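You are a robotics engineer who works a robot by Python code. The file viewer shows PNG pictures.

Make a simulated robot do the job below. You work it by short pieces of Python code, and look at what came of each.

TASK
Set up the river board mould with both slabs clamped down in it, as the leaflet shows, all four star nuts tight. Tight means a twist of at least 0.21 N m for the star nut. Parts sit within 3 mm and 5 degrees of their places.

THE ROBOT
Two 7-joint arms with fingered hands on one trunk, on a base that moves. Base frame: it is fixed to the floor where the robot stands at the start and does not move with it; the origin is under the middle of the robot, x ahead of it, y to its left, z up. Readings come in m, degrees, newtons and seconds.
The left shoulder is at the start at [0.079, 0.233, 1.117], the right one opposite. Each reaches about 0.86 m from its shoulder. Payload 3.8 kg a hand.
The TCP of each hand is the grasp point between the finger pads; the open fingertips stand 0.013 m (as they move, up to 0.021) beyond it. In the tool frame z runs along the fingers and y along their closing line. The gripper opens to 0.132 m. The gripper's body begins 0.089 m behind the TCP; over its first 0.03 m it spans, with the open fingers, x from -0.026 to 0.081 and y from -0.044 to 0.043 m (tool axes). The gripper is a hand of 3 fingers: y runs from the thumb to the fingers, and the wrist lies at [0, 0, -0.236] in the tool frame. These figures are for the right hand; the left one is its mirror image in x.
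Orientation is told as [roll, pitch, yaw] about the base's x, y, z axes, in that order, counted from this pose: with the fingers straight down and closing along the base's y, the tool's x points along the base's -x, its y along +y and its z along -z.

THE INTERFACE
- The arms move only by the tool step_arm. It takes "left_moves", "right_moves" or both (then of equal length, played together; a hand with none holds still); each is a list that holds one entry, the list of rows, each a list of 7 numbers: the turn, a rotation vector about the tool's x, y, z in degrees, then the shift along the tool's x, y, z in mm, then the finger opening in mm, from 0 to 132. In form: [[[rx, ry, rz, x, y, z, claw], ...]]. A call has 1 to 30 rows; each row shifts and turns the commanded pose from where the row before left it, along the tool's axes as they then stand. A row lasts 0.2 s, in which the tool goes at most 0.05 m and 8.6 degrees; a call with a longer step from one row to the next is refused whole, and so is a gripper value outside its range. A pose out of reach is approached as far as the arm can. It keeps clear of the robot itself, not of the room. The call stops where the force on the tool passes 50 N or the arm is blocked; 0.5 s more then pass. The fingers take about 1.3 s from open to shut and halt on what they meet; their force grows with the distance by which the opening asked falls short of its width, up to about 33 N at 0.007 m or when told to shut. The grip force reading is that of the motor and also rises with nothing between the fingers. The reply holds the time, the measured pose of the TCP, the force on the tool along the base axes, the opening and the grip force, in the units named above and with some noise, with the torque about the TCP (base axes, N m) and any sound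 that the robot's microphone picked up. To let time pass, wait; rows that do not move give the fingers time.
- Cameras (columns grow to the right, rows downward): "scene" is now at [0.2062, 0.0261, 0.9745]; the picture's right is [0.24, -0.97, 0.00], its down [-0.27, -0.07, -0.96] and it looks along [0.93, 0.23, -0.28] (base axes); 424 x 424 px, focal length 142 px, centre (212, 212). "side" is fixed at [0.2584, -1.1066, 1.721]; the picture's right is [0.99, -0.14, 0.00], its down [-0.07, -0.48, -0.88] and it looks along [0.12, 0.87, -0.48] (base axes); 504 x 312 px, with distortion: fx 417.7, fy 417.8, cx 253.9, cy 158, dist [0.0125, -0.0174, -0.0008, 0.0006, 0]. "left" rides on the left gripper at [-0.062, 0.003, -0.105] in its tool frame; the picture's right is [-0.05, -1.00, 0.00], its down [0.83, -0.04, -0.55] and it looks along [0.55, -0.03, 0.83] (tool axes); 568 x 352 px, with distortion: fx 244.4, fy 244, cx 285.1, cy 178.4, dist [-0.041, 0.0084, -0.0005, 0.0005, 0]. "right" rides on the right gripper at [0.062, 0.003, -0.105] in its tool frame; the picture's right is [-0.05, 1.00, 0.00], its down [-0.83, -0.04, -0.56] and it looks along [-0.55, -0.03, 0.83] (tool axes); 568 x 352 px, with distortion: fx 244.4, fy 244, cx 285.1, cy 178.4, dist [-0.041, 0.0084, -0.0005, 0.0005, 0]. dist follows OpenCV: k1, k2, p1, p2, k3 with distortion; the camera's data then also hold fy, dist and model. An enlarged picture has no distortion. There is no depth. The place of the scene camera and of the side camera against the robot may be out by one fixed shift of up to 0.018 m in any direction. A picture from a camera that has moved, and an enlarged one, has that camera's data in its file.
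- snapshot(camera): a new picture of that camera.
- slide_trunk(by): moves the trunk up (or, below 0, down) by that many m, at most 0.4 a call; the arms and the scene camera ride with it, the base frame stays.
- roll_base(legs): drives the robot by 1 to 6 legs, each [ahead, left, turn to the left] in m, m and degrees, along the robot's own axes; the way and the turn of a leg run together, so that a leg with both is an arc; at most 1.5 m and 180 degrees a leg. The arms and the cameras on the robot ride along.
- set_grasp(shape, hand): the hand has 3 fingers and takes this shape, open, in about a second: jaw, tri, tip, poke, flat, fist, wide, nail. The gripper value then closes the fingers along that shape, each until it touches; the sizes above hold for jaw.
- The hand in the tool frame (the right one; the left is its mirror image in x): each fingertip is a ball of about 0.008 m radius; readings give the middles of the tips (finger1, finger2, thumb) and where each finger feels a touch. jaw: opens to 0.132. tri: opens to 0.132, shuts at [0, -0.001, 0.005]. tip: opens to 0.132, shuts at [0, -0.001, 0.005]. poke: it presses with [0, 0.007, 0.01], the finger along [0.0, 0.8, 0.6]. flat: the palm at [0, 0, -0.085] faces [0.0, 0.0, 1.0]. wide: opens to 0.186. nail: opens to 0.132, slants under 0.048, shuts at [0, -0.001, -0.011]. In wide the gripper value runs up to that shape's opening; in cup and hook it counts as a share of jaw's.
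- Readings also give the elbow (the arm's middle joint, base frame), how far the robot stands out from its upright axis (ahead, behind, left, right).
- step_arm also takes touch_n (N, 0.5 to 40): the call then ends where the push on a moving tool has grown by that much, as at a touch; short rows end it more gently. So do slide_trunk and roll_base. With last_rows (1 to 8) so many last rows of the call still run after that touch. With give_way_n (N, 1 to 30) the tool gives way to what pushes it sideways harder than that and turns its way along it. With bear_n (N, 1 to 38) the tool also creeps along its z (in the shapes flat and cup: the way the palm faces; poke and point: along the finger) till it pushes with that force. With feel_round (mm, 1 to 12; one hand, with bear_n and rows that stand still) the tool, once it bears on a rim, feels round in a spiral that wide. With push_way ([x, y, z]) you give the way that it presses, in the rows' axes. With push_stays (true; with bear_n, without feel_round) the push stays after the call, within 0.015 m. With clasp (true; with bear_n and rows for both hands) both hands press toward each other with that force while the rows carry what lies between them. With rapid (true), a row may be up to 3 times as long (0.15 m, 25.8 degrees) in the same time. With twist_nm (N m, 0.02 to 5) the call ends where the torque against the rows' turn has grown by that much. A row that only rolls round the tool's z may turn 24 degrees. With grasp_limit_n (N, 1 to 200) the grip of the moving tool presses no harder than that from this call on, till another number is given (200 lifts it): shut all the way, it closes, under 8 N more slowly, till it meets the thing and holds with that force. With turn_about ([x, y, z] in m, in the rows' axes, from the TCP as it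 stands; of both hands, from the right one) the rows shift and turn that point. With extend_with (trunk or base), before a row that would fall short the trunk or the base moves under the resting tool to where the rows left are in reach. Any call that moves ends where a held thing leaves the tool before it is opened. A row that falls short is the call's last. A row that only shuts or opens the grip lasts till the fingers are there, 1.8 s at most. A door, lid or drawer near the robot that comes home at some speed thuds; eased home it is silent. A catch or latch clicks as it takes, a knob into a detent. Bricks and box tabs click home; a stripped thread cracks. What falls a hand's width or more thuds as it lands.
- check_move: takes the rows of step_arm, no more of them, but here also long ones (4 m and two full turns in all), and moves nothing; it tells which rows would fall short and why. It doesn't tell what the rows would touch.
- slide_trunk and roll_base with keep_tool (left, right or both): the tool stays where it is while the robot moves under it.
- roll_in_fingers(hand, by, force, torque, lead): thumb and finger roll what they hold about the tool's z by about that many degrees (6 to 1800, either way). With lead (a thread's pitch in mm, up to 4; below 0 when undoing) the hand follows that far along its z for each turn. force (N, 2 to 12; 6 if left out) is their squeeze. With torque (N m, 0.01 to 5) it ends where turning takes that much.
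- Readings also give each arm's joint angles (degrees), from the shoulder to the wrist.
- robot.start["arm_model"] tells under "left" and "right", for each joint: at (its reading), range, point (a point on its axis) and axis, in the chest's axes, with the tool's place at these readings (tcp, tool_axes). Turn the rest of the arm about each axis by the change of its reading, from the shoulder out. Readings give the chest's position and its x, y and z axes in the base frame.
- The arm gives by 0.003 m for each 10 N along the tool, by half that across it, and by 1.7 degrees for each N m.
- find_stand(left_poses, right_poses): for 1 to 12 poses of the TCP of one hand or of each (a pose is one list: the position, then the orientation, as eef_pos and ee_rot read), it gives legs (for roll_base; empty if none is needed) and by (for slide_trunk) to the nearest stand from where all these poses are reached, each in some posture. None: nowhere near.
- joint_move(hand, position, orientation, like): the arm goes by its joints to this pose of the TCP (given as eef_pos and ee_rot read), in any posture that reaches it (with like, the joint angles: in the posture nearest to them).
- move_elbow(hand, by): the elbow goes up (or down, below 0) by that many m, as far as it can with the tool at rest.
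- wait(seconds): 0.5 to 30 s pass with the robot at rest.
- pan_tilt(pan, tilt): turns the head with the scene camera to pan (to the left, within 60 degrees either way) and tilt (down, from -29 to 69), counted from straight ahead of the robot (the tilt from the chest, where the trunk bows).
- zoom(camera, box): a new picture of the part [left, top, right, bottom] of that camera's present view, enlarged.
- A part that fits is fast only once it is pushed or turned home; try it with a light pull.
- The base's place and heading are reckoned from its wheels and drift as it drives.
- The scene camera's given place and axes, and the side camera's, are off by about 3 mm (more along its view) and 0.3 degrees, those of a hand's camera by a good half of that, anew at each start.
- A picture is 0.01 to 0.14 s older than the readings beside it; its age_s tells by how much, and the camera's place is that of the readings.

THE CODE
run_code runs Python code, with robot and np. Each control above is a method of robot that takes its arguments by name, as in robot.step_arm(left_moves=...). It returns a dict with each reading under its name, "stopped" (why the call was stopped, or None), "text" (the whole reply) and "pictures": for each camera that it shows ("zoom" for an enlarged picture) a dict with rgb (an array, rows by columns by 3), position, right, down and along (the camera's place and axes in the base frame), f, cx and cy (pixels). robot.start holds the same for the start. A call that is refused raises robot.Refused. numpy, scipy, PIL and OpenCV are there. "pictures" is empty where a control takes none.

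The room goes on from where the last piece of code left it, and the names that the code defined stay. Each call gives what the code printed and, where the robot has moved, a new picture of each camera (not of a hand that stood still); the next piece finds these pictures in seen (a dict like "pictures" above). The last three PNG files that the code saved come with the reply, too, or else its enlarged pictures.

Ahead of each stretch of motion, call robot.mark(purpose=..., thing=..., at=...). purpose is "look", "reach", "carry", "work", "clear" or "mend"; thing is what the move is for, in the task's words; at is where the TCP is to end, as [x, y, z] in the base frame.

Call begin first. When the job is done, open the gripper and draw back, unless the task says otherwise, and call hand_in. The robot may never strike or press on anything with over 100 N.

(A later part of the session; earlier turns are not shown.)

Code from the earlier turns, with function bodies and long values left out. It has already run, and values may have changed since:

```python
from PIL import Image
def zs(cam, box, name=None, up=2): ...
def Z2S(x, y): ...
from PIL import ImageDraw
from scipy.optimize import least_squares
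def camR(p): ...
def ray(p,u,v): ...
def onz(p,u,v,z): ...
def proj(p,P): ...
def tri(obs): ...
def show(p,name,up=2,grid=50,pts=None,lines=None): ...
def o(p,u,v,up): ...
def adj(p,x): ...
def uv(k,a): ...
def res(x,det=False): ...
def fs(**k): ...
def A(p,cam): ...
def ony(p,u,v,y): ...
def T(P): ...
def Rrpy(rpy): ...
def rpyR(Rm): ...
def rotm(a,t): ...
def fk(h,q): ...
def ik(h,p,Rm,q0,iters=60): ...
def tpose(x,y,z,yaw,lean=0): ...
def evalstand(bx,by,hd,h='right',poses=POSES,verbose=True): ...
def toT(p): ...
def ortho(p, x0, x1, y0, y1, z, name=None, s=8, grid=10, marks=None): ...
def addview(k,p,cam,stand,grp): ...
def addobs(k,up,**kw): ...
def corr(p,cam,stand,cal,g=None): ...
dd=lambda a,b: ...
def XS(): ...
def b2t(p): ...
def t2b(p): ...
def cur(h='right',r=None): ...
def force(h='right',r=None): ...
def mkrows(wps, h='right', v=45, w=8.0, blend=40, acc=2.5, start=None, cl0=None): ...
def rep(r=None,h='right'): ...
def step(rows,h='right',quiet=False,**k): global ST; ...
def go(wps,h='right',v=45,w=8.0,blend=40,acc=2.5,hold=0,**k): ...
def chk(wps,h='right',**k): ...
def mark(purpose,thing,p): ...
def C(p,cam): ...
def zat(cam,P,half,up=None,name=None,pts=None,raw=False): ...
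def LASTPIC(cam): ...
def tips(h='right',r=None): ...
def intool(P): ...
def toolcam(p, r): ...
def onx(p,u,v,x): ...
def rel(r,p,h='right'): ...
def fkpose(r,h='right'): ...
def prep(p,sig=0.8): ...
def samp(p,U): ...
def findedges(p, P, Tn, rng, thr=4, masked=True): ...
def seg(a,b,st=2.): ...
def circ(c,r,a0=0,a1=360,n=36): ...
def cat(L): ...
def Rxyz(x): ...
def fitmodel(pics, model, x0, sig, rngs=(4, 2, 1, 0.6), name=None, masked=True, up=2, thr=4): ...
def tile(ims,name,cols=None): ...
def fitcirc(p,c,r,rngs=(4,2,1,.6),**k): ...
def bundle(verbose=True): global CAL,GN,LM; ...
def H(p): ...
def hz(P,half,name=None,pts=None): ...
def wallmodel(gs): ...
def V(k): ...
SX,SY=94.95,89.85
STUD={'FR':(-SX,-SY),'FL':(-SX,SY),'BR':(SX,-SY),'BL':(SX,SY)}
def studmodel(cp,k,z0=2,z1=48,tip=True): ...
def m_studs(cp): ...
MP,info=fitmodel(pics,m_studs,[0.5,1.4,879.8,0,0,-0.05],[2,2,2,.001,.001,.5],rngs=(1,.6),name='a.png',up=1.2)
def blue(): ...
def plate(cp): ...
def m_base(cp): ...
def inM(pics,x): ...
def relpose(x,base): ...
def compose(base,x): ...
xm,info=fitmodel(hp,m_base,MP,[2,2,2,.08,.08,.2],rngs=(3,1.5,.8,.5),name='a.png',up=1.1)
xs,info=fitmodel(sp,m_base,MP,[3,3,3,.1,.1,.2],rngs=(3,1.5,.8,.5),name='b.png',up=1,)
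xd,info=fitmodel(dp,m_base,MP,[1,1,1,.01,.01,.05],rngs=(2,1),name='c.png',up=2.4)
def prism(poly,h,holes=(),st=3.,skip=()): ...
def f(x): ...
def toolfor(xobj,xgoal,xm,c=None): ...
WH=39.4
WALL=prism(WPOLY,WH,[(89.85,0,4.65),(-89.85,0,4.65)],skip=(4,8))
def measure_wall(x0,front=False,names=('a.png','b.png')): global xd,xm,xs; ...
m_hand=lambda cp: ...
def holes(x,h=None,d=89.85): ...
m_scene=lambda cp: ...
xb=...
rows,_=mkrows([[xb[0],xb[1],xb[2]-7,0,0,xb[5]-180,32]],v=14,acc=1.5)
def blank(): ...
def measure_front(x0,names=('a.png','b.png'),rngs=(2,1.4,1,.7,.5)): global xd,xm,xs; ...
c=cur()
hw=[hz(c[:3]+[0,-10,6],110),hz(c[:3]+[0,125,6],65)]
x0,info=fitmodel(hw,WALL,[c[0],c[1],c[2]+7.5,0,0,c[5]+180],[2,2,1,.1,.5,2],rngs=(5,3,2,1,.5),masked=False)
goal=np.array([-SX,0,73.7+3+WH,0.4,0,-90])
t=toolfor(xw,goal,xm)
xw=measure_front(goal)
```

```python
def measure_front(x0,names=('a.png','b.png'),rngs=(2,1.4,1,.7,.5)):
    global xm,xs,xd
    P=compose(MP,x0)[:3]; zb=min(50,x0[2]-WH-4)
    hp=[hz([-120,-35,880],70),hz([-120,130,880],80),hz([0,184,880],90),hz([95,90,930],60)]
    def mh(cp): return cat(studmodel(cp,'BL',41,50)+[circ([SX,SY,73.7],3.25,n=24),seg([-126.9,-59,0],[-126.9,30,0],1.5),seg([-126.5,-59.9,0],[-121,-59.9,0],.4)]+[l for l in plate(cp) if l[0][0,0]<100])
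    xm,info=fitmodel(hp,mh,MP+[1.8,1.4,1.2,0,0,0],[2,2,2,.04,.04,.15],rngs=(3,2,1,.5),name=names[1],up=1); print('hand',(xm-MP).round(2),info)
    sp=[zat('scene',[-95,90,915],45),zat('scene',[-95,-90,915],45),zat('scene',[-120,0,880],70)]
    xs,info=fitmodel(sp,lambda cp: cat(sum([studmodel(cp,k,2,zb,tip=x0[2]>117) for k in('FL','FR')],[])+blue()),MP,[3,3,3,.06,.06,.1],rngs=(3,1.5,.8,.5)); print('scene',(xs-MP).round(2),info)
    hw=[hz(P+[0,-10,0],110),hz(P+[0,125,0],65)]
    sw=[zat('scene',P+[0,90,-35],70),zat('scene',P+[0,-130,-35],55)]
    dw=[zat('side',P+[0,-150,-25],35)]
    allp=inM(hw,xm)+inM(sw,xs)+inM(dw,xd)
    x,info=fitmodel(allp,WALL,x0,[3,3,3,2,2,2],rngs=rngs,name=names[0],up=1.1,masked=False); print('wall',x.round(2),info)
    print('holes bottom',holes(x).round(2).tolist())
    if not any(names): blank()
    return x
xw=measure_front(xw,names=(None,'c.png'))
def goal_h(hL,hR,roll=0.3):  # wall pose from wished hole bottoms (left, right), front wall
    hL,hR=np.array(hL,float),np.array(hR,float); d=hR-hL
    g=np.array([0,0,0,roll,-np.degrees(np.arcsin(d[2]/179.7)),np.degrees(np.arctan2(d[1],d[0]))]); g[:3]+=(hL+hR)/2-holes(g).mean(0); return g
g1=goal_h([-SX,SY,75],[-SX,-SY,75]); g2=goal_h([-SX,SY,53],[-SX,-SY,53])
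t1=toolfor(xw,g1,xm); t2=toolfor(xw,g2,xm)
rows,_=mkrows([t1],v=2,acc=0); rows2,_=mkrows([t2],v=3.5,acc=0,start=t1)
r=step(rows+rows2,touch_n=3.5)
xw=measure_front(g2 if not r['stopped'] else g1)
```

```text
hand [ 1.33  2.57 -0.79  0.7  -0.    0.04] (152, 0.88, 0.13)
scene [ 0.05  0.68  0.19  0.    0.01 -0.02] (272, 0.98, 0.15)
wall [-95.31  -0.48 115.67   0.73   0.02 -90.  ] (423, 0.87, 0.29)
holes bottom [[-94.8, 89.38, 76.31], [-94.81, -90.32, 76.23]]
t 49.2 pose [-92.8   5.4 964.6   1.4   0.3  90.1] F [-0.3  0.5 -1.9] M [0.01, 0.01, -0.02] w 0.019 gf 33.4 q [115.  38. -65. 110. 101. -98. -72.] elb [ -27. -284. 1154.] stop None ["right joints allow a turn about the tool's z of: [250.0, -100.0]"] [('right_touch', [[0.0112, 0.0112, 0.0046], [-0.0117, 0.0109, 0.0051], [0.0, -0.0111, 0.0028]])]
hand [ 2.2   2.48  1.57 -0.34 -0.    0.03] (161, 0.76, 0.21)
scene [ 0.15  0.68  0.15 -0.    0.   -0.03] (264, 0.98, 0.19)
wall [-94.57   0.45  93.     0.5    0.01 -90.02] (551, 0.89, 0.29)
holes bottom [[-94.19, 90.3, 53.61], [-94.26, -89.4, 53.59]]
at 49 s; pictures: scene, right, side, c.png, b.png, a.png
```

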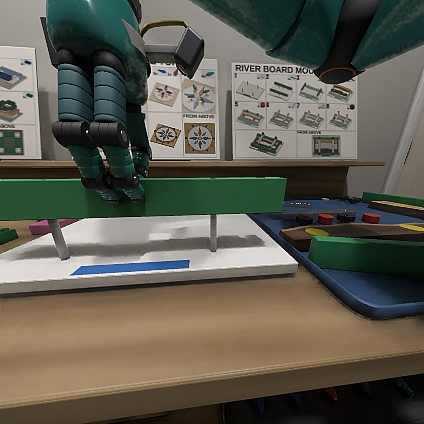

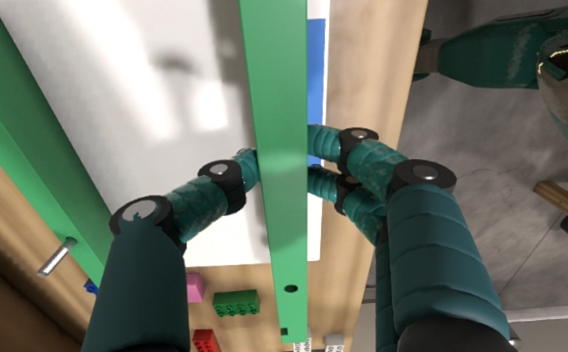

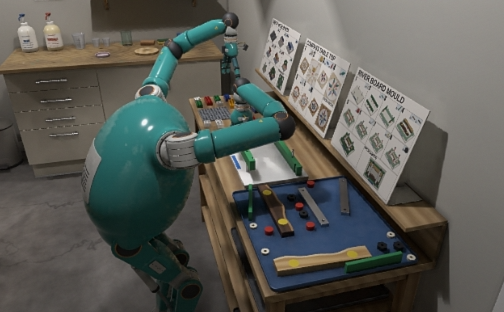

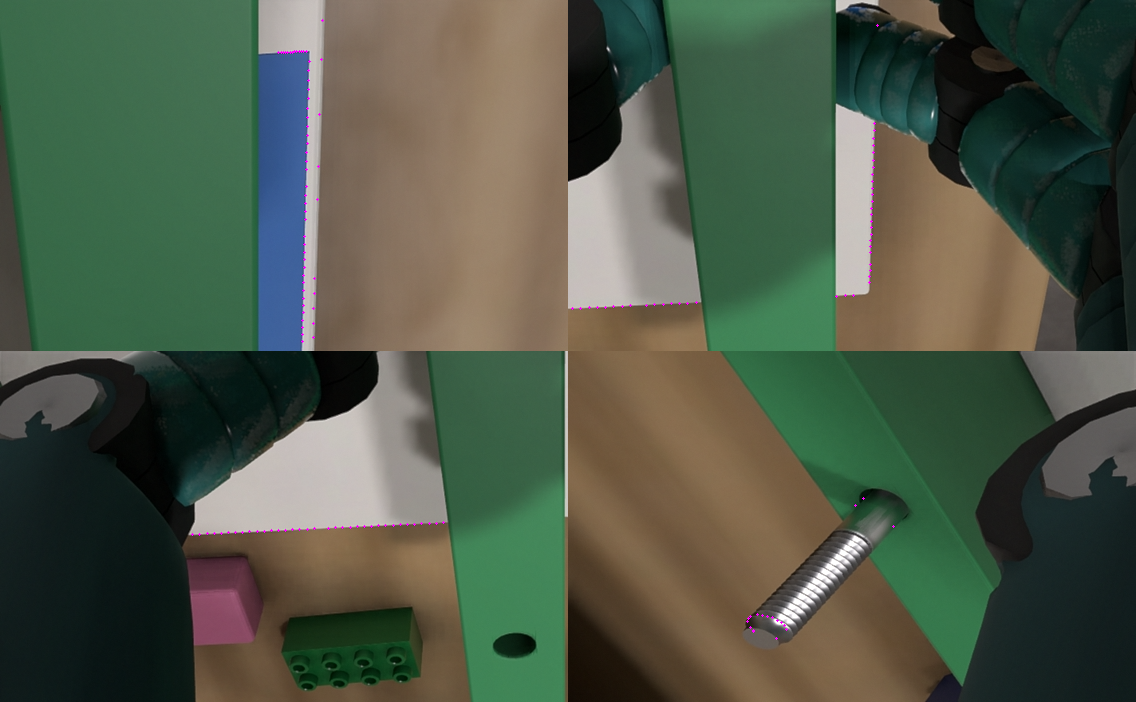

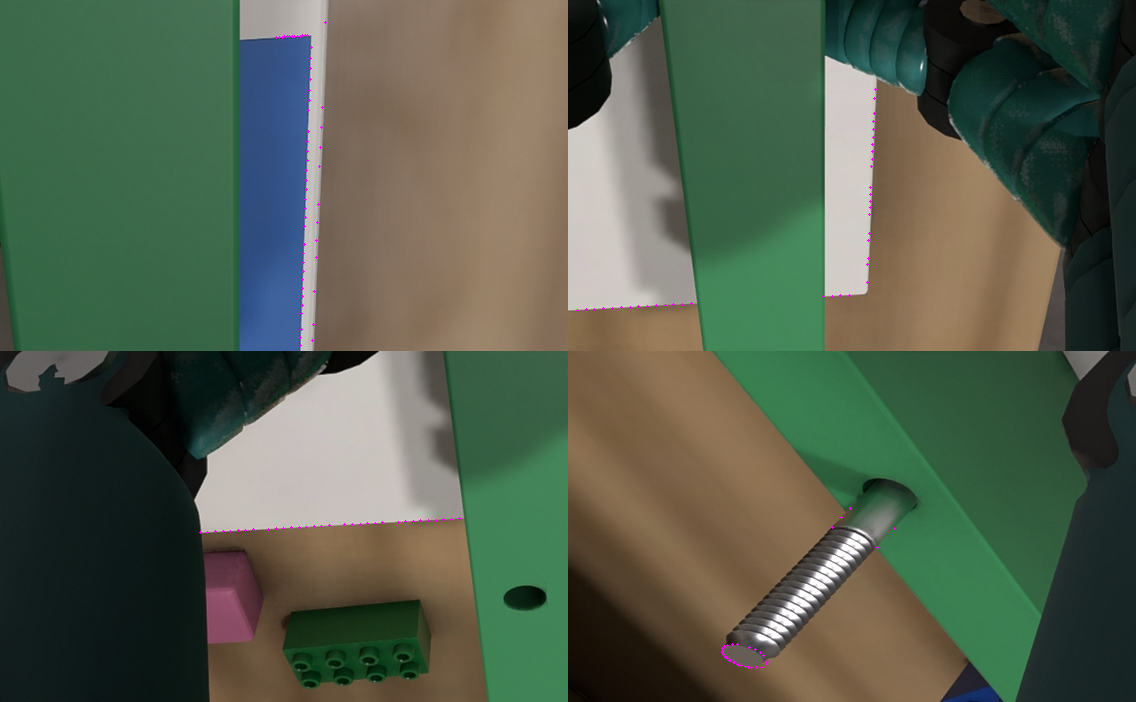

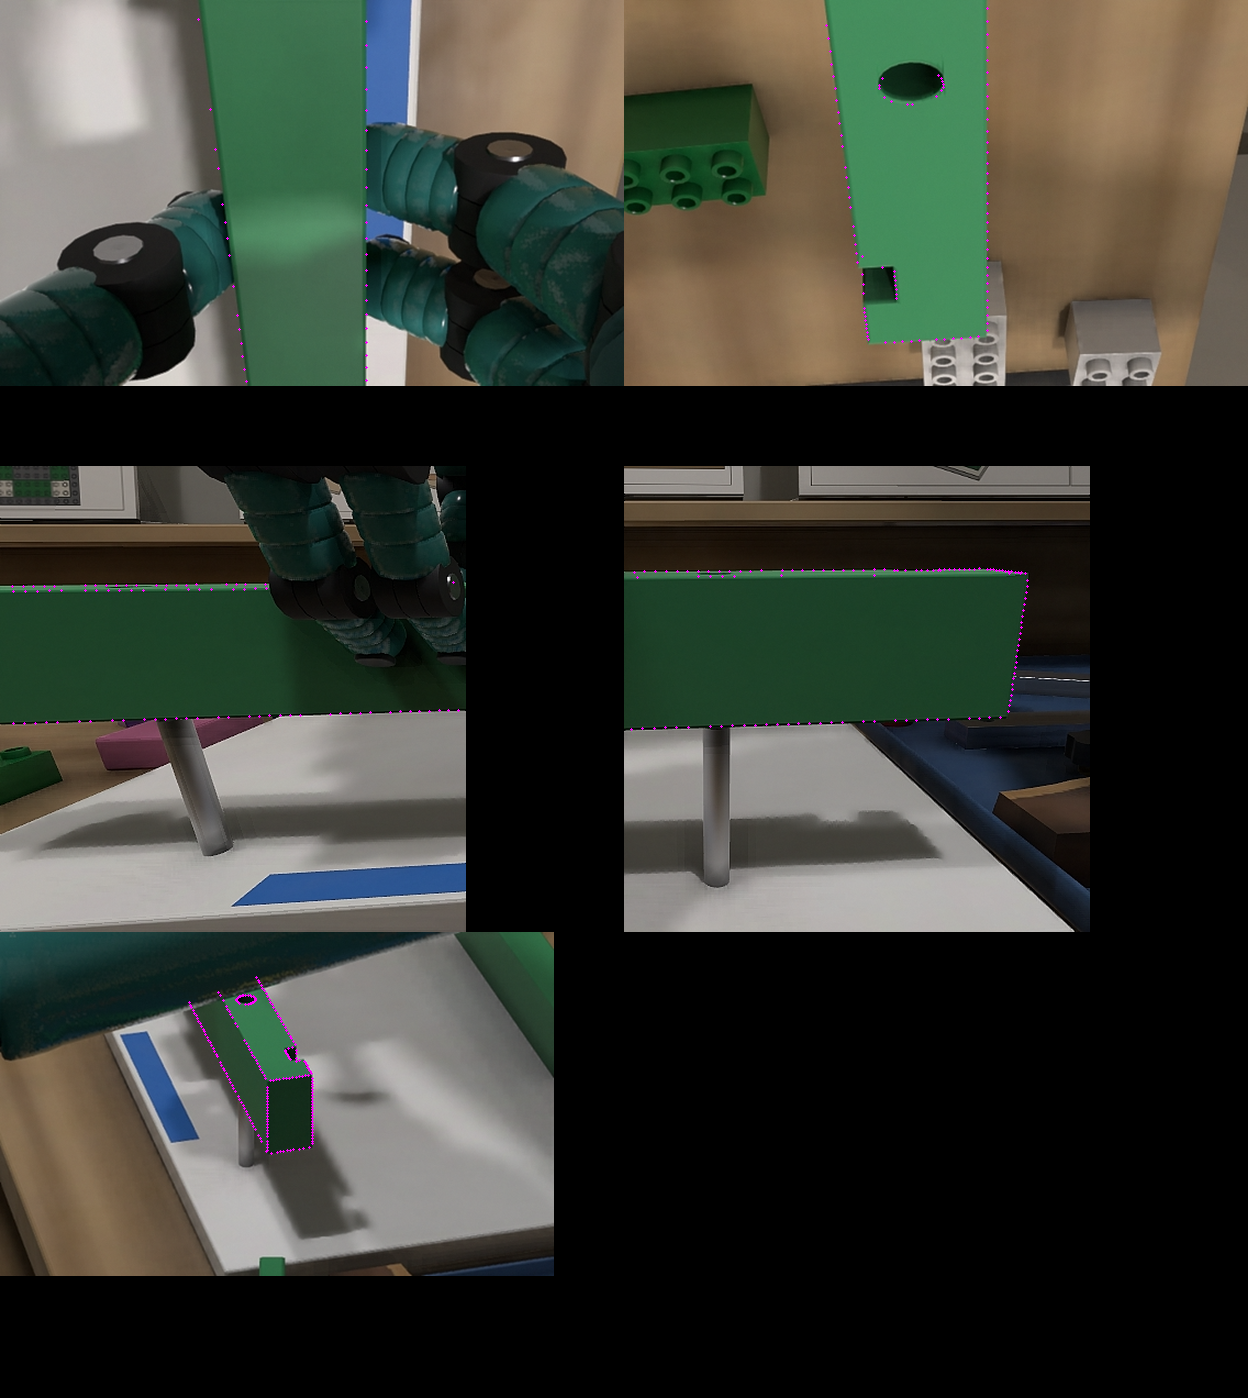

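```python
def fitmodel(pics,model,x0,sig,rngs=(4,2,1,.6),name=None,masked=True,up=2,thr=4,xi=None):
    x0=np.array(x0,float); x=x0.copy() if xi is None else np.array(xi,float); sig=np.array(sig,float)
    for rg in rngs:
        Ms=[]
        for p in pics:
            Rm=Rxyz(x); P,Tn=model((np.array(p['position'])*1000-x[:3])@Rm) if callable(model) else model
            Pw=P@Rm.T+x[:3]; u=proj(p,Pw/1000); H_,W_=p['rgb'].shape[:2]; dep=(Pw/1000-p['position'])@np.array(p['along'])*1000
            vis=(u[:,0]>0)&(u[:,0]<W_)&(u[:,1]>0)&(u[:,1]<H_)&(dep>20)
            if vis.sum()<3: Ms.append((p,P[:0],None,None)); continue
            P,Tn,Pw=P[vis],Tn[vis],Pw[vis]; ppm=p['f']/np.median(dep[vis])
            e,n,ok=findedges(p,Pw,Tn@Rm.T,max(2,rg*ppm),thr,masked); Ms.append((p,P[ok],e[ok],n[ok]))
        def raw(xx):
            Rm=Rxyz(xx); return np.concatenate([((proj(p,(P@Rm.T+xx[:3])/1000)-e)*n).sum(1) for p,P,e,n in Ms if len(P)]+[np.zeros(0)])
        cs=max(1,rg*1.5)
        def f(y):
            r=raw(x0+y*sig)/0.7; return np.r_[np.sign(r)*cs*np.sqrt(np.log1p((r/cs)**2)),y*2.5]
        so=least_squares(f,(x-x0)/sig); x=x0+so.x*sig
    rr=raw(x); info=(len(rr),round(float(np.mean(np.abs(rr)<1)),2),round(float(np.median(np.abs(rr))),2))
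    if name:
        ims=[]
        for p,P,e,n in Ms:
            im=Image.fromarray(p['rgb']).resize((int(p['rgb'].shape[1]*up),int(p['rgb'].shape[0]*up)),Image.LANCZOS); d=ImageDraw.Draw(im)
            if len(P):
                for u,v in proj(p,(P@Rxyz(x).T+x[:3])/1000)*up: d.ellipse([u-1,v-1,u+1,v+1],fill=(255,0,255))
            ims.append(im)
        tile(ims,name)
    return x,info
def measure_front(x0,names=('a.png','b.png'),rngs=(2,1.4,1,.7,.5)):
    global xm,xs,xd
    P=compose(MP,x0)[:3]; zb=min(50,x0[2]-WH-4)
    hp=[hz([-120,-35,880],70),hz([-120,130,880],80),hz([0,184,880],90),hz([95,90,930],60)]
    def mh(cp): return cat(studmodel(cp,'BL',41,50)+[seg([-126.9,-59,0],[-126.9,30,0],1.5),seg([-126.5,-59.9,0],[-121,-59.9,0],.4)]+[l for l in plate(cp) if l[0][0,0]<100])
    xm,info=fitmodel(hp,mh,MP+[1.8,1.4,1.2,0,0,0],[2,2,2,.04,.04,.15],rngs=(3,2,1,.5),name=names[1],up=1); print('hand',(xm-MP).round(2),info)
    sp=[zat('scene',[-95,90,915],45),zat('scene',[-95,-90,915],45),zat('scene',[-120,0,880],70)]
    xs,info=fitmodel(sp,lambda cp: cat(sum([studmodel(cp,k,2,zb,tip=x0[2]>117) for k in('FL','FR')],[])+blue()),MP,[3,3,3,.06,.06,.1],rngs=(3,1.5,.8,.5)); print('scene',(xs-MP).round(2),info)
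    hw=[hz(P+[0,-10,0],110),hz(P+[0,125,0],65)]
    sw=[zat('scene',P+[0,90,-35],70),zat('scene',P+[0,-130,-35],55)]
    dw=[zat('side',P+[0,-150,-25],35)]
    allp=inM(hw,xm)+inM(sw,xs)+inM(dw,xd)
    x,info=fitmodel(allp,WALL,x0,[3,3,3,2,2,2],rngs=rngs,name=names[0],up=1.1,masked=False); print('wall',x.round(2),info)
    print('holes bottom',holes(x).round(2).tolist())
    if not any(names): blank()
    return x
xw=measure_front(xw)
```

```text
hand [1.95 2.52 0.43 0.   0.   0.05] (132, 0.89, 0.19)
scene [ 0.15  0.69  0.15  0.    0.01 -0.02] (261, 0.98, 0.18)
wall [-94.43   0.51  93.13   0.51   0.06 -90.08] (553, 0.9, 0.25)
holes bottom [[-93.95, 90.4, 53.83], [-94.19, -89.3, 53.64]]
at 49 s; pictures: b.png, a.png
```

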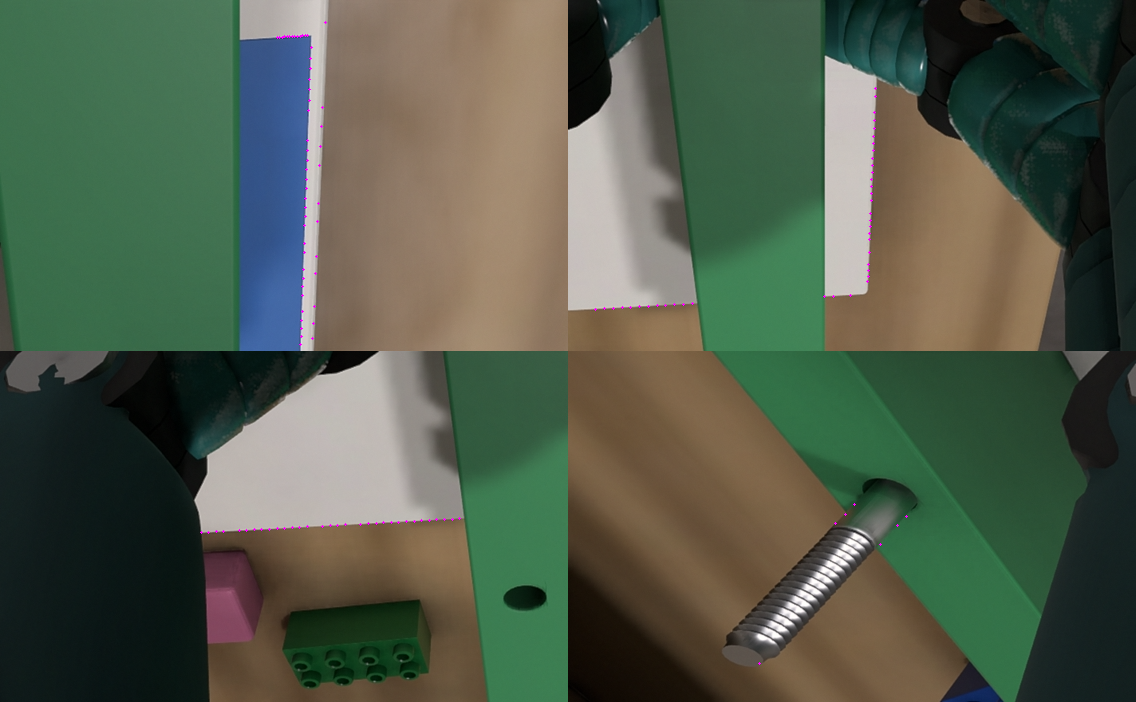

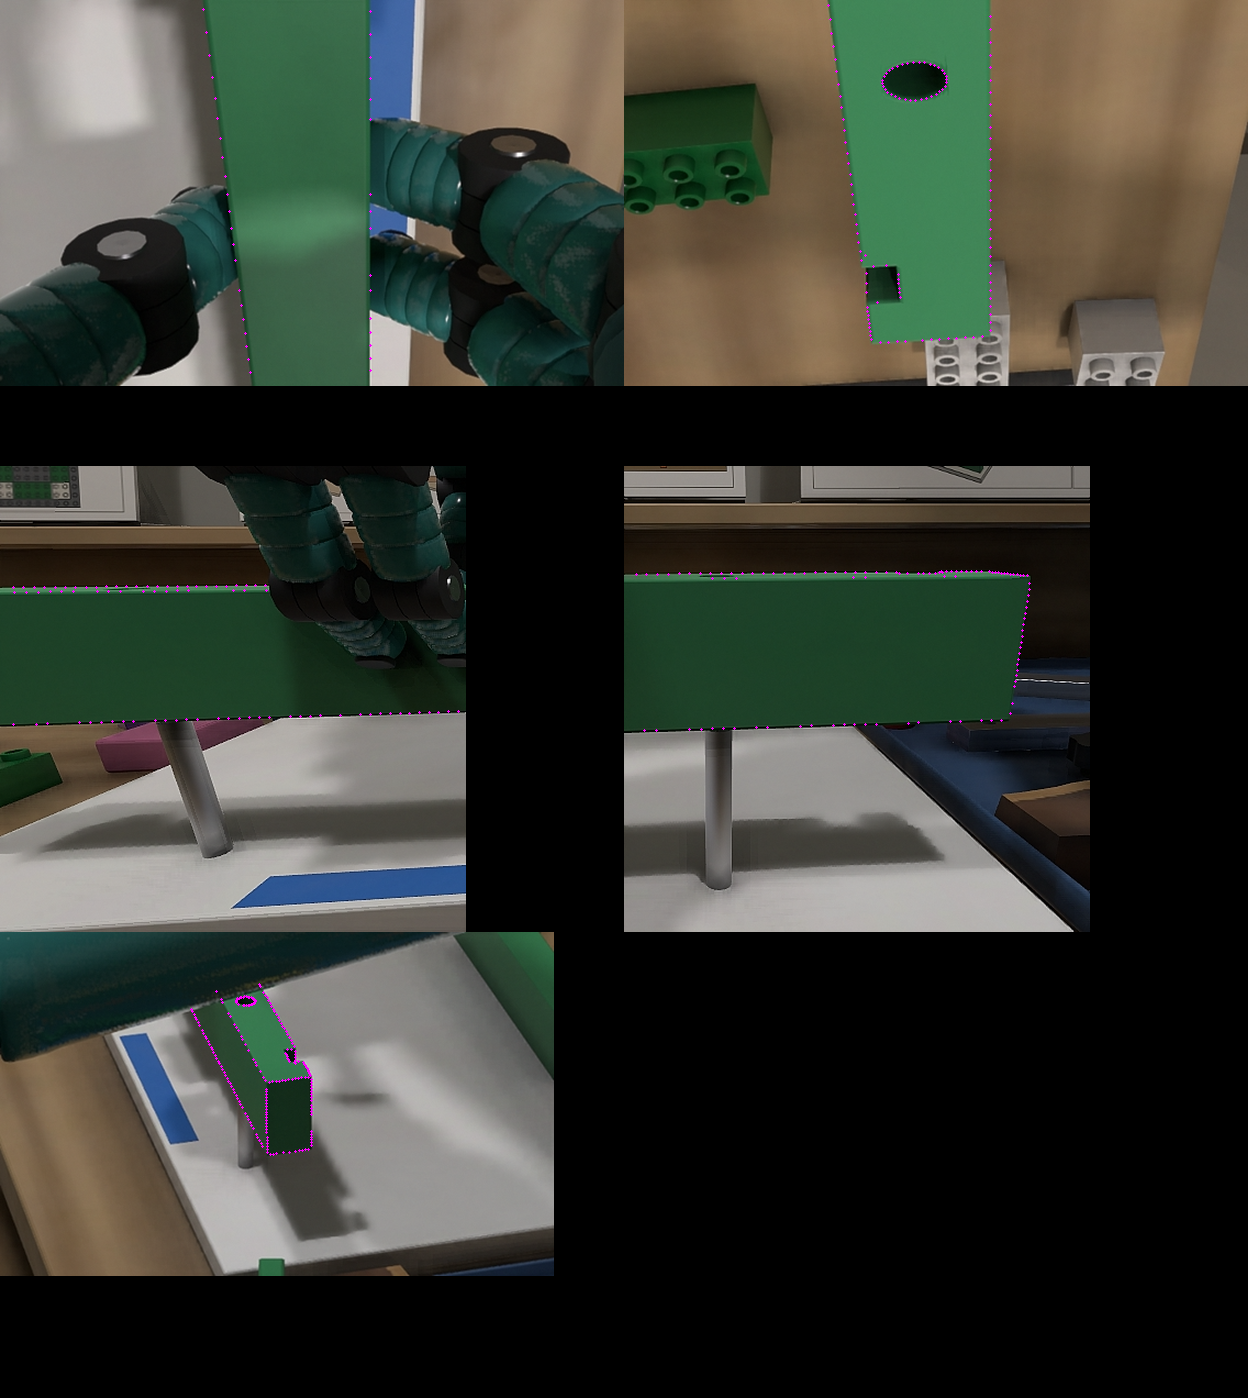

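```python
g=goal_h([-SX-.1,SY-.1,52.3],[-SX-.1,-SY-.1,52.3],roll=0.4); t1=toolfor(xw,g,xm)
rows,_=mkrows([t1],v=2,acc=0); step(rows)
xw=measure_front(g,names=(None,None))
```

```text
t 49.6 pose [-95.1   4.2 962.5   1.4   0.3  90.1] F [ 0.7  1.  -2.9] M [0.02, 0.0, -0.03] w 0.019 gf 33.0 q [115.  38. -65. 110. 101. -97. -72.] elb [ -26. -283. 1154.] stop None ["right joints allow a turn about the tool's z of: [250.0, -100.0]"] [('right_touch', [[0.0119, 0.011, 0.0049], [-0.0112, 0.0108, 0.0051], [0.0007, -0.0112, 0.0031]])]
hand [0.52 1.36 0.44 0.   0.   0.16] (144, 0.91, 0.2)
scene [ 0.18  0.68  0.14  0.    0.   -0.02] (263, 0.99, 0.17)
wall [-95.28   0.61  91.01   0.15   0.02 -90.11] (556, 0.88, 0.18)
holes bottom [[-95.0, 90.47, 51.64], [-95.36, -89.23, 51.58]]
at 50 s; pictures: scene, side, z.png
```

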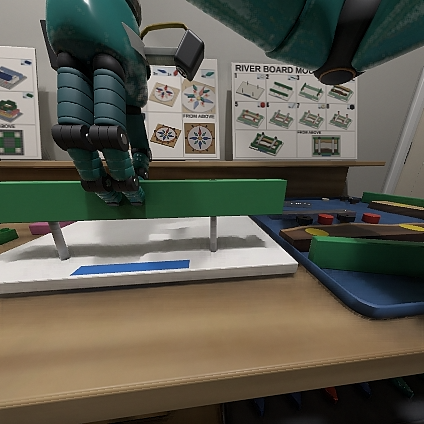

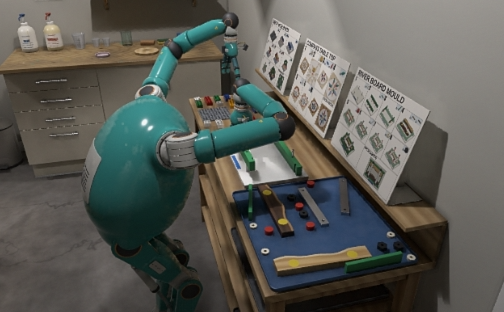

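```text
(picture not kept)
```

```python
c=cur(); t1=c+[0.1,-0.65,0,0,0,0]; t2=t1-[0,0,4,0,0,0]
rows,_=mkrows([t1],v=2,acc=0); rows1,_=mkrows([t2],v=1.4,acc=0,start=t1)
r=step(rows+rows1,touch_n=3.5)
xw=measure_front(xw+[0,-.6,cur()[2]-c[2],0,0,0],names=(None,None))
```

```text
t 50.9 pose [-94.2   3.4 961.5   1.4   0.3  90.1] F [-0.4  0.3 -2.4] M [0.01, -0.03, -0.02] w 0.0193 gf 33.0 q [115.  38. -65. 110. 101. -97. -72.] elb [ -25. -285. 1154.] stop stopped in row 4 (right hand): the force on the tool changed by as much as was asked; the commanded pose now lies on the row's line, as far along as the tool got ["right joints allow a turn about the tool's z of: [250.0, -100.0]", "stopped in row 4 (right hand): the force on the tool changed by as much as was asked; the commanded pose now lies on the row's line, as far along as the tool got"] [('right_touch', [[0.0118, 0.0108, 0.0048], [-0.0106, 0.011, 0.005], [0.0, -0.0108, 0.0029]])]
hand [ 1.44  1.84  0.5  -0.01 -0.    0.16] (133, 0.83, 0.24)
scene [ 0.16  0.72  0.13  0.    0.   -0.02] (267, 0.99, 0.19)
wall [-95.18  -0.66  90.19   0.26  -0.07 -90.08] (589, 0.87, 0.25)
holes bottom [[-94.87, 89.14, 50.67], [-95.14, -90.56, 50.9]]
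at 51 s; pictures: scene, side, z.png
```

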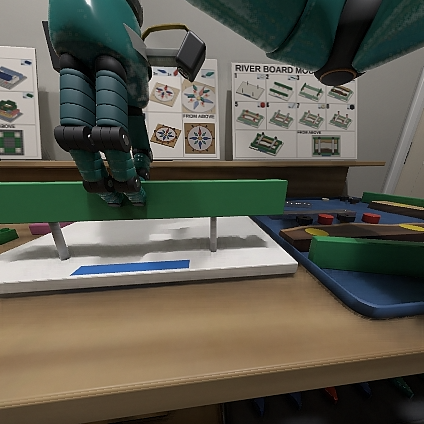

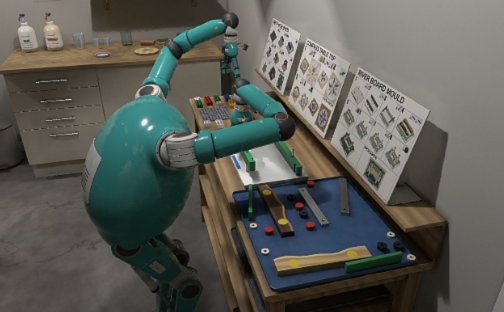

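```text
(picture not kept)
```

```python
c=cur(); t1=c+[0,0.3,-0.7,0,0,0]; t2=t1+[0,0.8,-1.0,0,0,0]
rows,_=mkrows([t1],v=2,acc=0); rows1,_=mkrows([t2],v=0.35,acc=0,start=t1)
r=step(rows+rows1,touch_n=6)
xw=measure_front(xw+[0,.6,cur()[2]-c[2],0,0,0],names=(None,None))
```

```text
t 52.1 pose [-93.7   2.8 961.7   1.4   0.3  90.1] F [ 0.1  0.6 -2.7] M [-0.02, 0.01, 0.01] w 0.0193 gf 33.4 q [115.  38. -65. 110. 101. -97. -72.] elb [ -24. -285. 1150.] stop None ["right joints allow a turn about the tool's z of: [250.0, -100.0]"] [('right_touch', [[0.0115, 0.0108, 0.0056], [-0.0118, 0.0114, 0.0047], [0.0004, -0.0103, 0.003]])]
hand [ 1.39  0.29  1.72 -0.01 -0.01  0.11] (153, 0.81, 0.29)
scene [ 0.17  0.73  0.13  0.    0.   -0.02] (260, 0.99, 0.17)
wall [-94.66   0.32  89.31   0.42  -0.21 -90.06] (557, 0.9, 0.32)
holes bottom [[-94.27, 90.03, 49.58], [-94.47, -89.67, 50.24]]
at 52 s; pictures: scene, side, z.png
```

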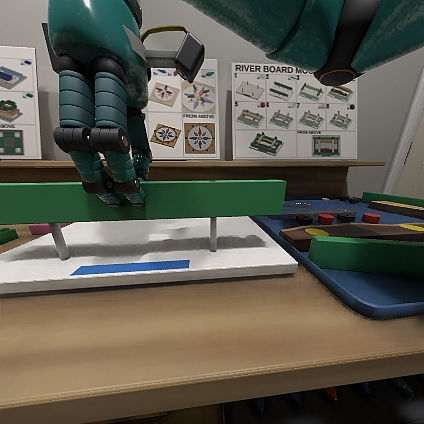

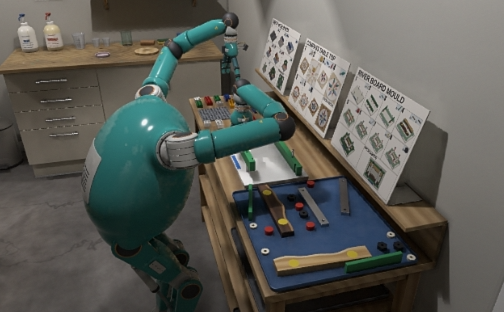

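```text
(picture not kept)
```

```python
c=cur(); t1=c+[-0.3,-0.1,-5,0,0,0]; t2=t1-[0,0,47.5,0,0,0]
rows,_=mkrows([t1],v=1.8,acc=0); rows1,_=mkrows([t2],v=5,acc=0,start=t1)
r=step(rows+rows1,touch_n=5.5)
zat('scene',[-95,0,900],150,name='a.png')
```

```text
t 55.1 pose [-95.2   2.8 911.7   1.4   0.3  90.1] F [ 0.2 -0.   0.4] M [0.0, 0.01, -0.02] w 0.0193 gf 33.5 q [110.  37. -68. 112.  95. -94. -72.] elb [ -23. -286. 1124.] stop None ["right joints allow a turn about the tool's z of: [240.0, -100.0]"] [('right_touch', [[0.0119, 0.0106, 0.0055], [-0.0133, 0.0116, 0.0048], [-0.0005, -0.0112, 0.0026]])]
at 55 s; pictures: scene, right, side, a.png
```

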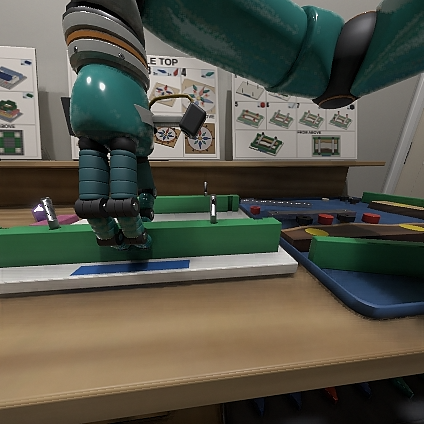

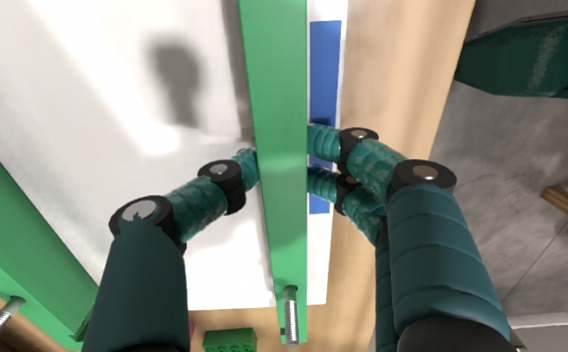

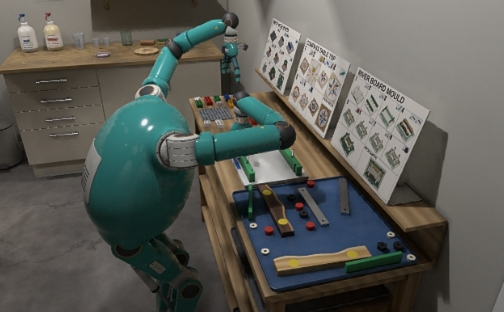

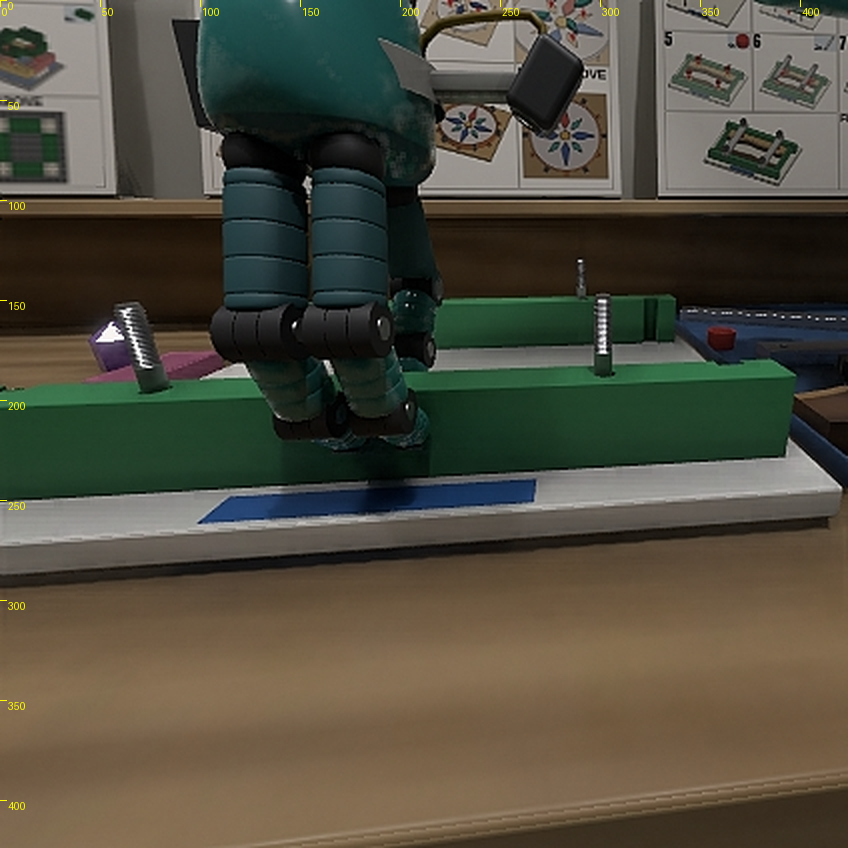

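```python
c=cur()
wp=[[c[0]+3,c[1],990,0,0,88],[10,-330,1005,0,0,45,26],[118,-689.5,985,0,0,0.8,24],[None,None,930]]
chk(wp[:-1]+[[None,None,898]])
```

```text
22 every row is in reach
right fingertips at the last pose, as now bent (base frame): [[0.701, -0.23, 0.893], [0.724, -0.226, 0.893], [0.718, -0.26, 0.895]]
at 55 s; pictures: scene, side
```

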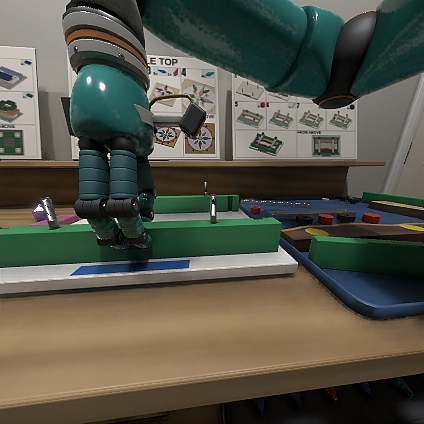

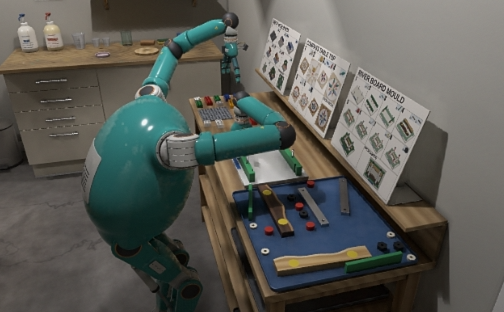

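```python
mark("clear","second long wall",[c[0],c[1],990])
step([[0,0,0,0,0,0,36]],quiet=True)
mark("reach","end wall",[118,-689.5,899])
go(wp,blend=[35,80,40])
EL,EW,EH=89.0,6.0,38.5
def endmodel(l=None,w=None,h=None):
    l,w,h=l or EL,w or EW,h or EH; return prism([(-l,-w),(l,-w),(l,w),(-l,w)],h,st=2)
pics=[hz([100,-689,902],110),hz([190,-689,902],70)]
xe,info=fitmodel(pics,endmodel(),[126.3,-689.5,902.5,0,0,0.7],[3,3,1,.01,.01,1],rngs=(4,2,1,.6),name='a.png',up=1.2,masked=False); print(xe,info)
zat('side',[200,-640,900],60,name='b.png')
hz([240,-630,875],110,'c.png')
```

```text
t 61.0 pose [ 120.1 -687.   925.1    0.4    0.4    1.1] F [ 0.9  0.2 -0.7] M [-0.02, 0.01, 0.02] w 0.0224 gf 0.1 q [  88.   85.  -62.   29.   94.  -95. -116.] elb [-135. -539. 1138.] stop None ["right joints allow a turn about the tool's z of: [280.0, -50.0]"] []
[ 126.6079 -688.3829  902.0663    0.        0.        0.8877] (139, 1.0, 0.11)
at 61 s; pictures: scene, right, side, a.png, b.png, c.png
```

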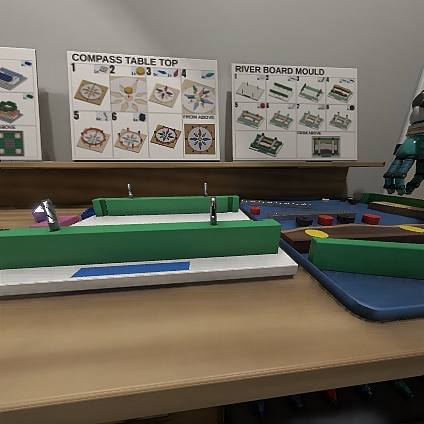

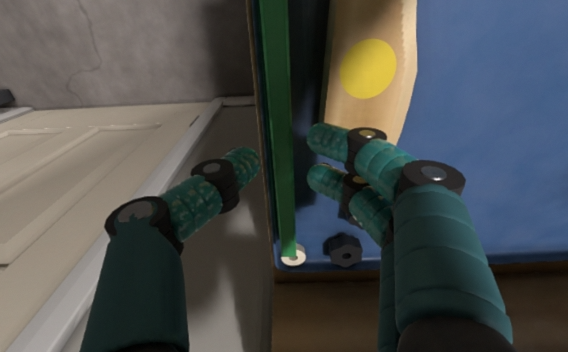

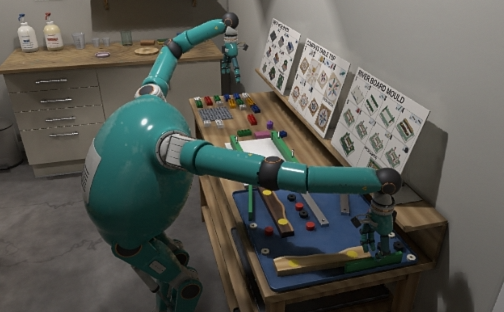

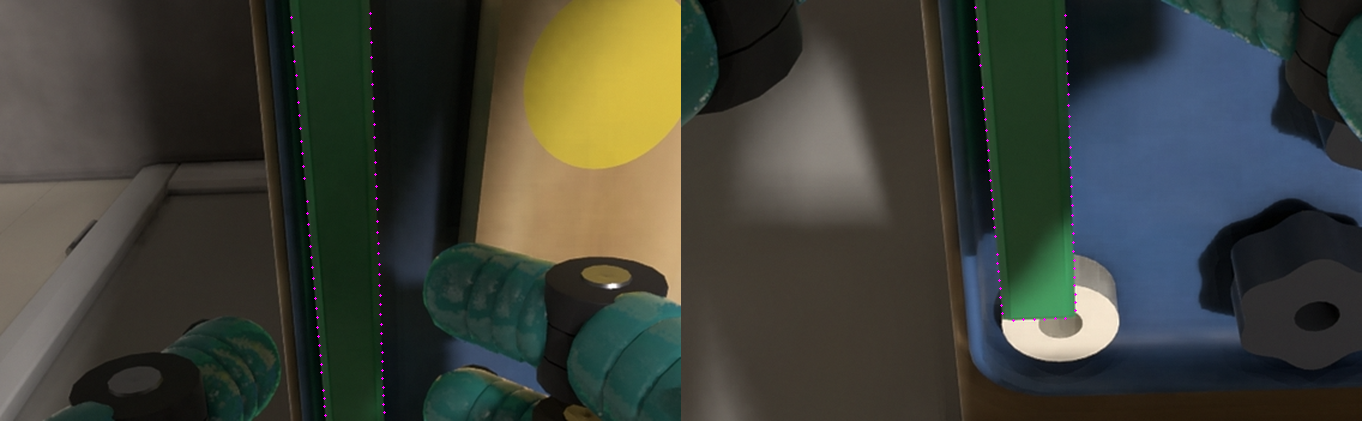

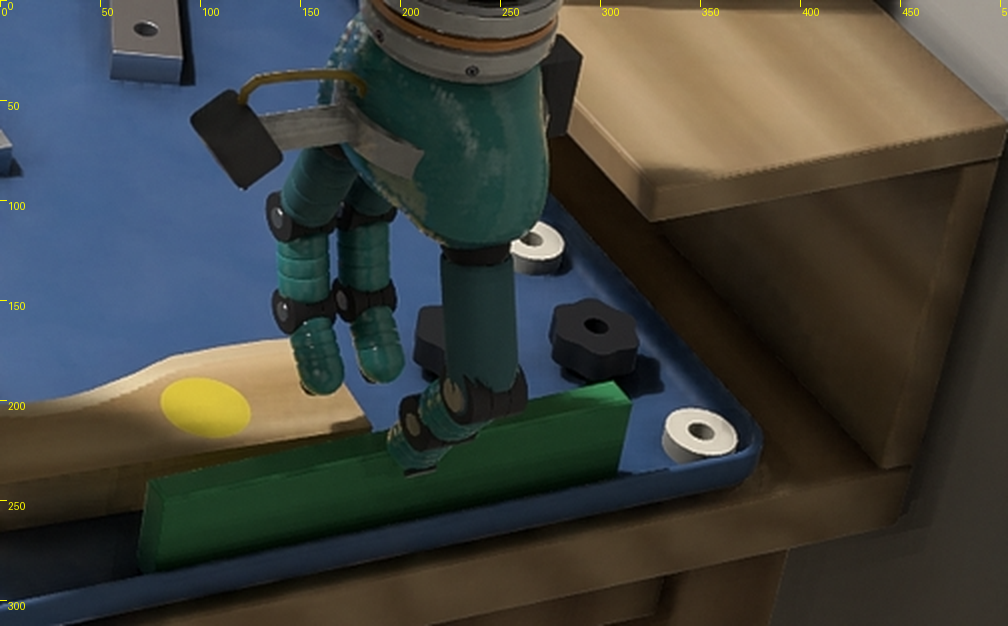

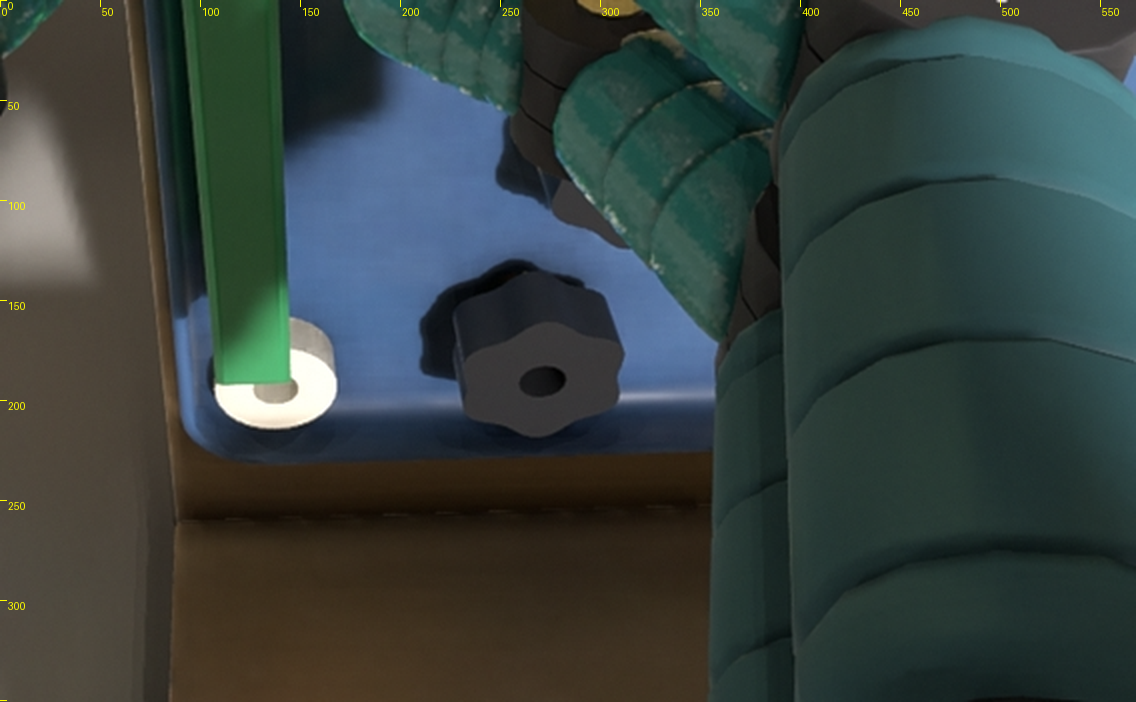

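```python
rows,_=mkrows([[123.5,xe[1]-0.05,xe[2]-3,0,0,xe[5],19]],v=12,acc=1.5)
step(rows+[[0,0,0,0,0,0,0]])
mark("carry","end wall",[-1,151,917])
c=cur()
go([[c[0]-3,c[1],940,0,0,.8],[40,-620,990,0,0,0],[0,-300,1008],[-1,153,1008],[None,None,964]],v=42,blend=[20,50,80,30])
```

```text
t 63.5 pose [ 122.8 -691.4  898.7   -0.1   -0.2    1.1] F [ 0.3 -0.5  0.4] M [-0.05, -0.04, -0.02] w 0.0114 gf 32.6 q [  84.   84.  -61.   30.   95.  -91. -115.] elb [-135. -539. 1122.] stop None ["right joints allow a turn about the tool's z of: [280.0, -50.0]"] [('right_touch', [[0.0119, 0.006, 0.0041], [-0.0107, 0.0066, 0.0036], [-0.0001, -0.0061, 0.0029]])]
t 69.1 pose [  3.1 155.5 964.6   0.    0.1  -0.5] F [-0.3 -0.9 -0.9] M [-0.04, -0.03, 0.02] w 0.0113 gf 32.9 q [125.  12. -71.  56.  95. -97.  -8.] elb [ -71. -132. 1164.] stop None ["right joints allow a turn about the tool's z of: [180.0, -160.0]"] [('right_touch', [[0.0114, 0.0054, 0.0039], [-0.0121, 0.0062, 0.004], [0.0001, -0.0067, 0.0026]])]
at 69 s; pictures: scene, right, side
```

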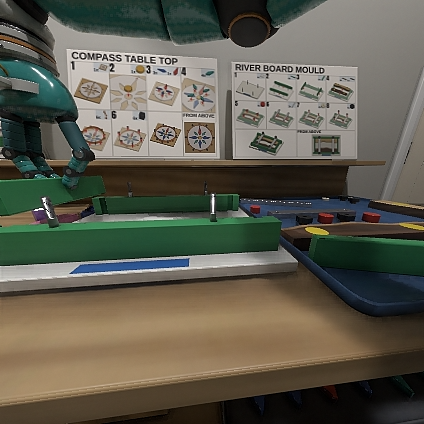

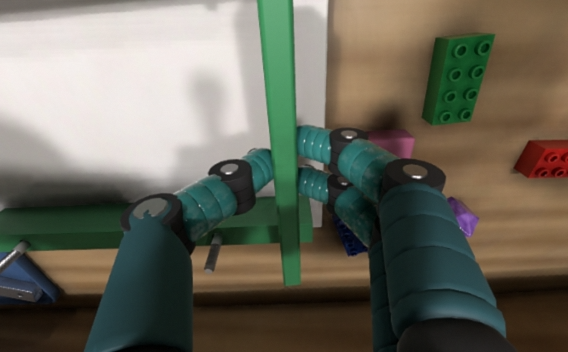

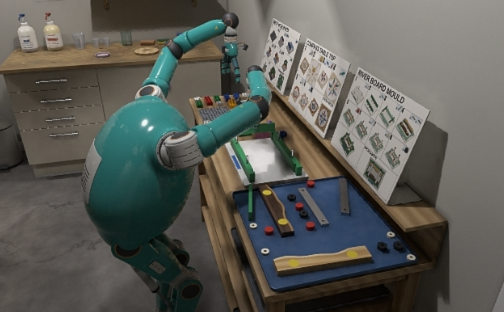

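```python
def placed(model,x):
    Rm=Rxyz(np.array(x,float)); x=np.array(x,float)
    def m(cp):
        P,Tn=model((cp-x[:3])@Rm); return P@Rm.T+x[:3],Tn@Rm.T
    return m
def thread(cp,k,z0=52,z1=70):
    c=np.array(STUD[k]); d=cp[:2]-c; d/=np.linalg.norm(d); n=np.array([-d[1],d[0]])
    return [seg(np.r_[c+s*3.7*n,z0],np.r_[c+s*3.7*n,z1],1.3) for s in(-1,1)]
def upstuds(cp,ks=STUD,z0=41): return sum([studmodel(cp,k,z0,50)+thread(cp,k) for k in ks],[])
def frontedge(): return [seg([-129.4,-180,-12],[-129.4,180,-12],4)]
def regscene(name=None,extra=None,z0=41):
    global xs
    sp=[zat('scene',[-95,90,925],40),zat('scene',[-40,-90,925],40),zat('scene',[95,90,930],35),zat('scene',[-120,0,880],70)]
    xs,info=fitmodel(sp,lambda cp: cat(upstuds(cp,z0=z0)+blue()+(extra(cp) if extra else [])),MP+[0.1,.7,.1,0,0,0],[2,2,2,.06,.1,.1],rngs=(3,1.5,.8,.5),name=name,up=1.2); print('scene',(xs-MP).round(2),info)
    return sp
regscene('a.png')
dp=[zat('side',[0,-90,915],40),zat('side',[0,120,925],40)]
sp=[zat('scene',[-95,110,900],60),zat('scene',[-95,-120,900],60),zat('scene',[95,130,910],35),zat('scene',[95,-130,910],35)]
allp=inM(sp,xs)+inM(dp,xd)
top=lambda cp: tuple(a[WALL(cp)[0][:,2]>-15] for a in WALL(cp))
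XB,info=fitmodel(allp,top,[94.8,-0.25,WH,0,0,89.97],[.6,.6,.01,.001,.001,.2],rngs=(1,.6),masked=False,name='b.png',up=1); print(XB,info)
XF,info=fitmodel(allp,WALL,[-94.9,0,WH,0,0,-90],[.6,.6,.01,.001,.001,.2],rngs=(1,.6),masked=False,name='c.png',up=1); print(XF,info)
```

```text
scene [-0.02  0.93  0.32  0.01 -0.03 -0.02] (227, 0.96, 0.25)
[94.908  -0.4956 39.4034 -0.      0.     89.9292] (953, 0.91, 0.26)
[-95.3762  -0.2523  39.4024  -0.      -0.     -90.023 ] (1015, 0.87, 0.26)
at 69 s; pictures: a.png, b.png, c.png
```

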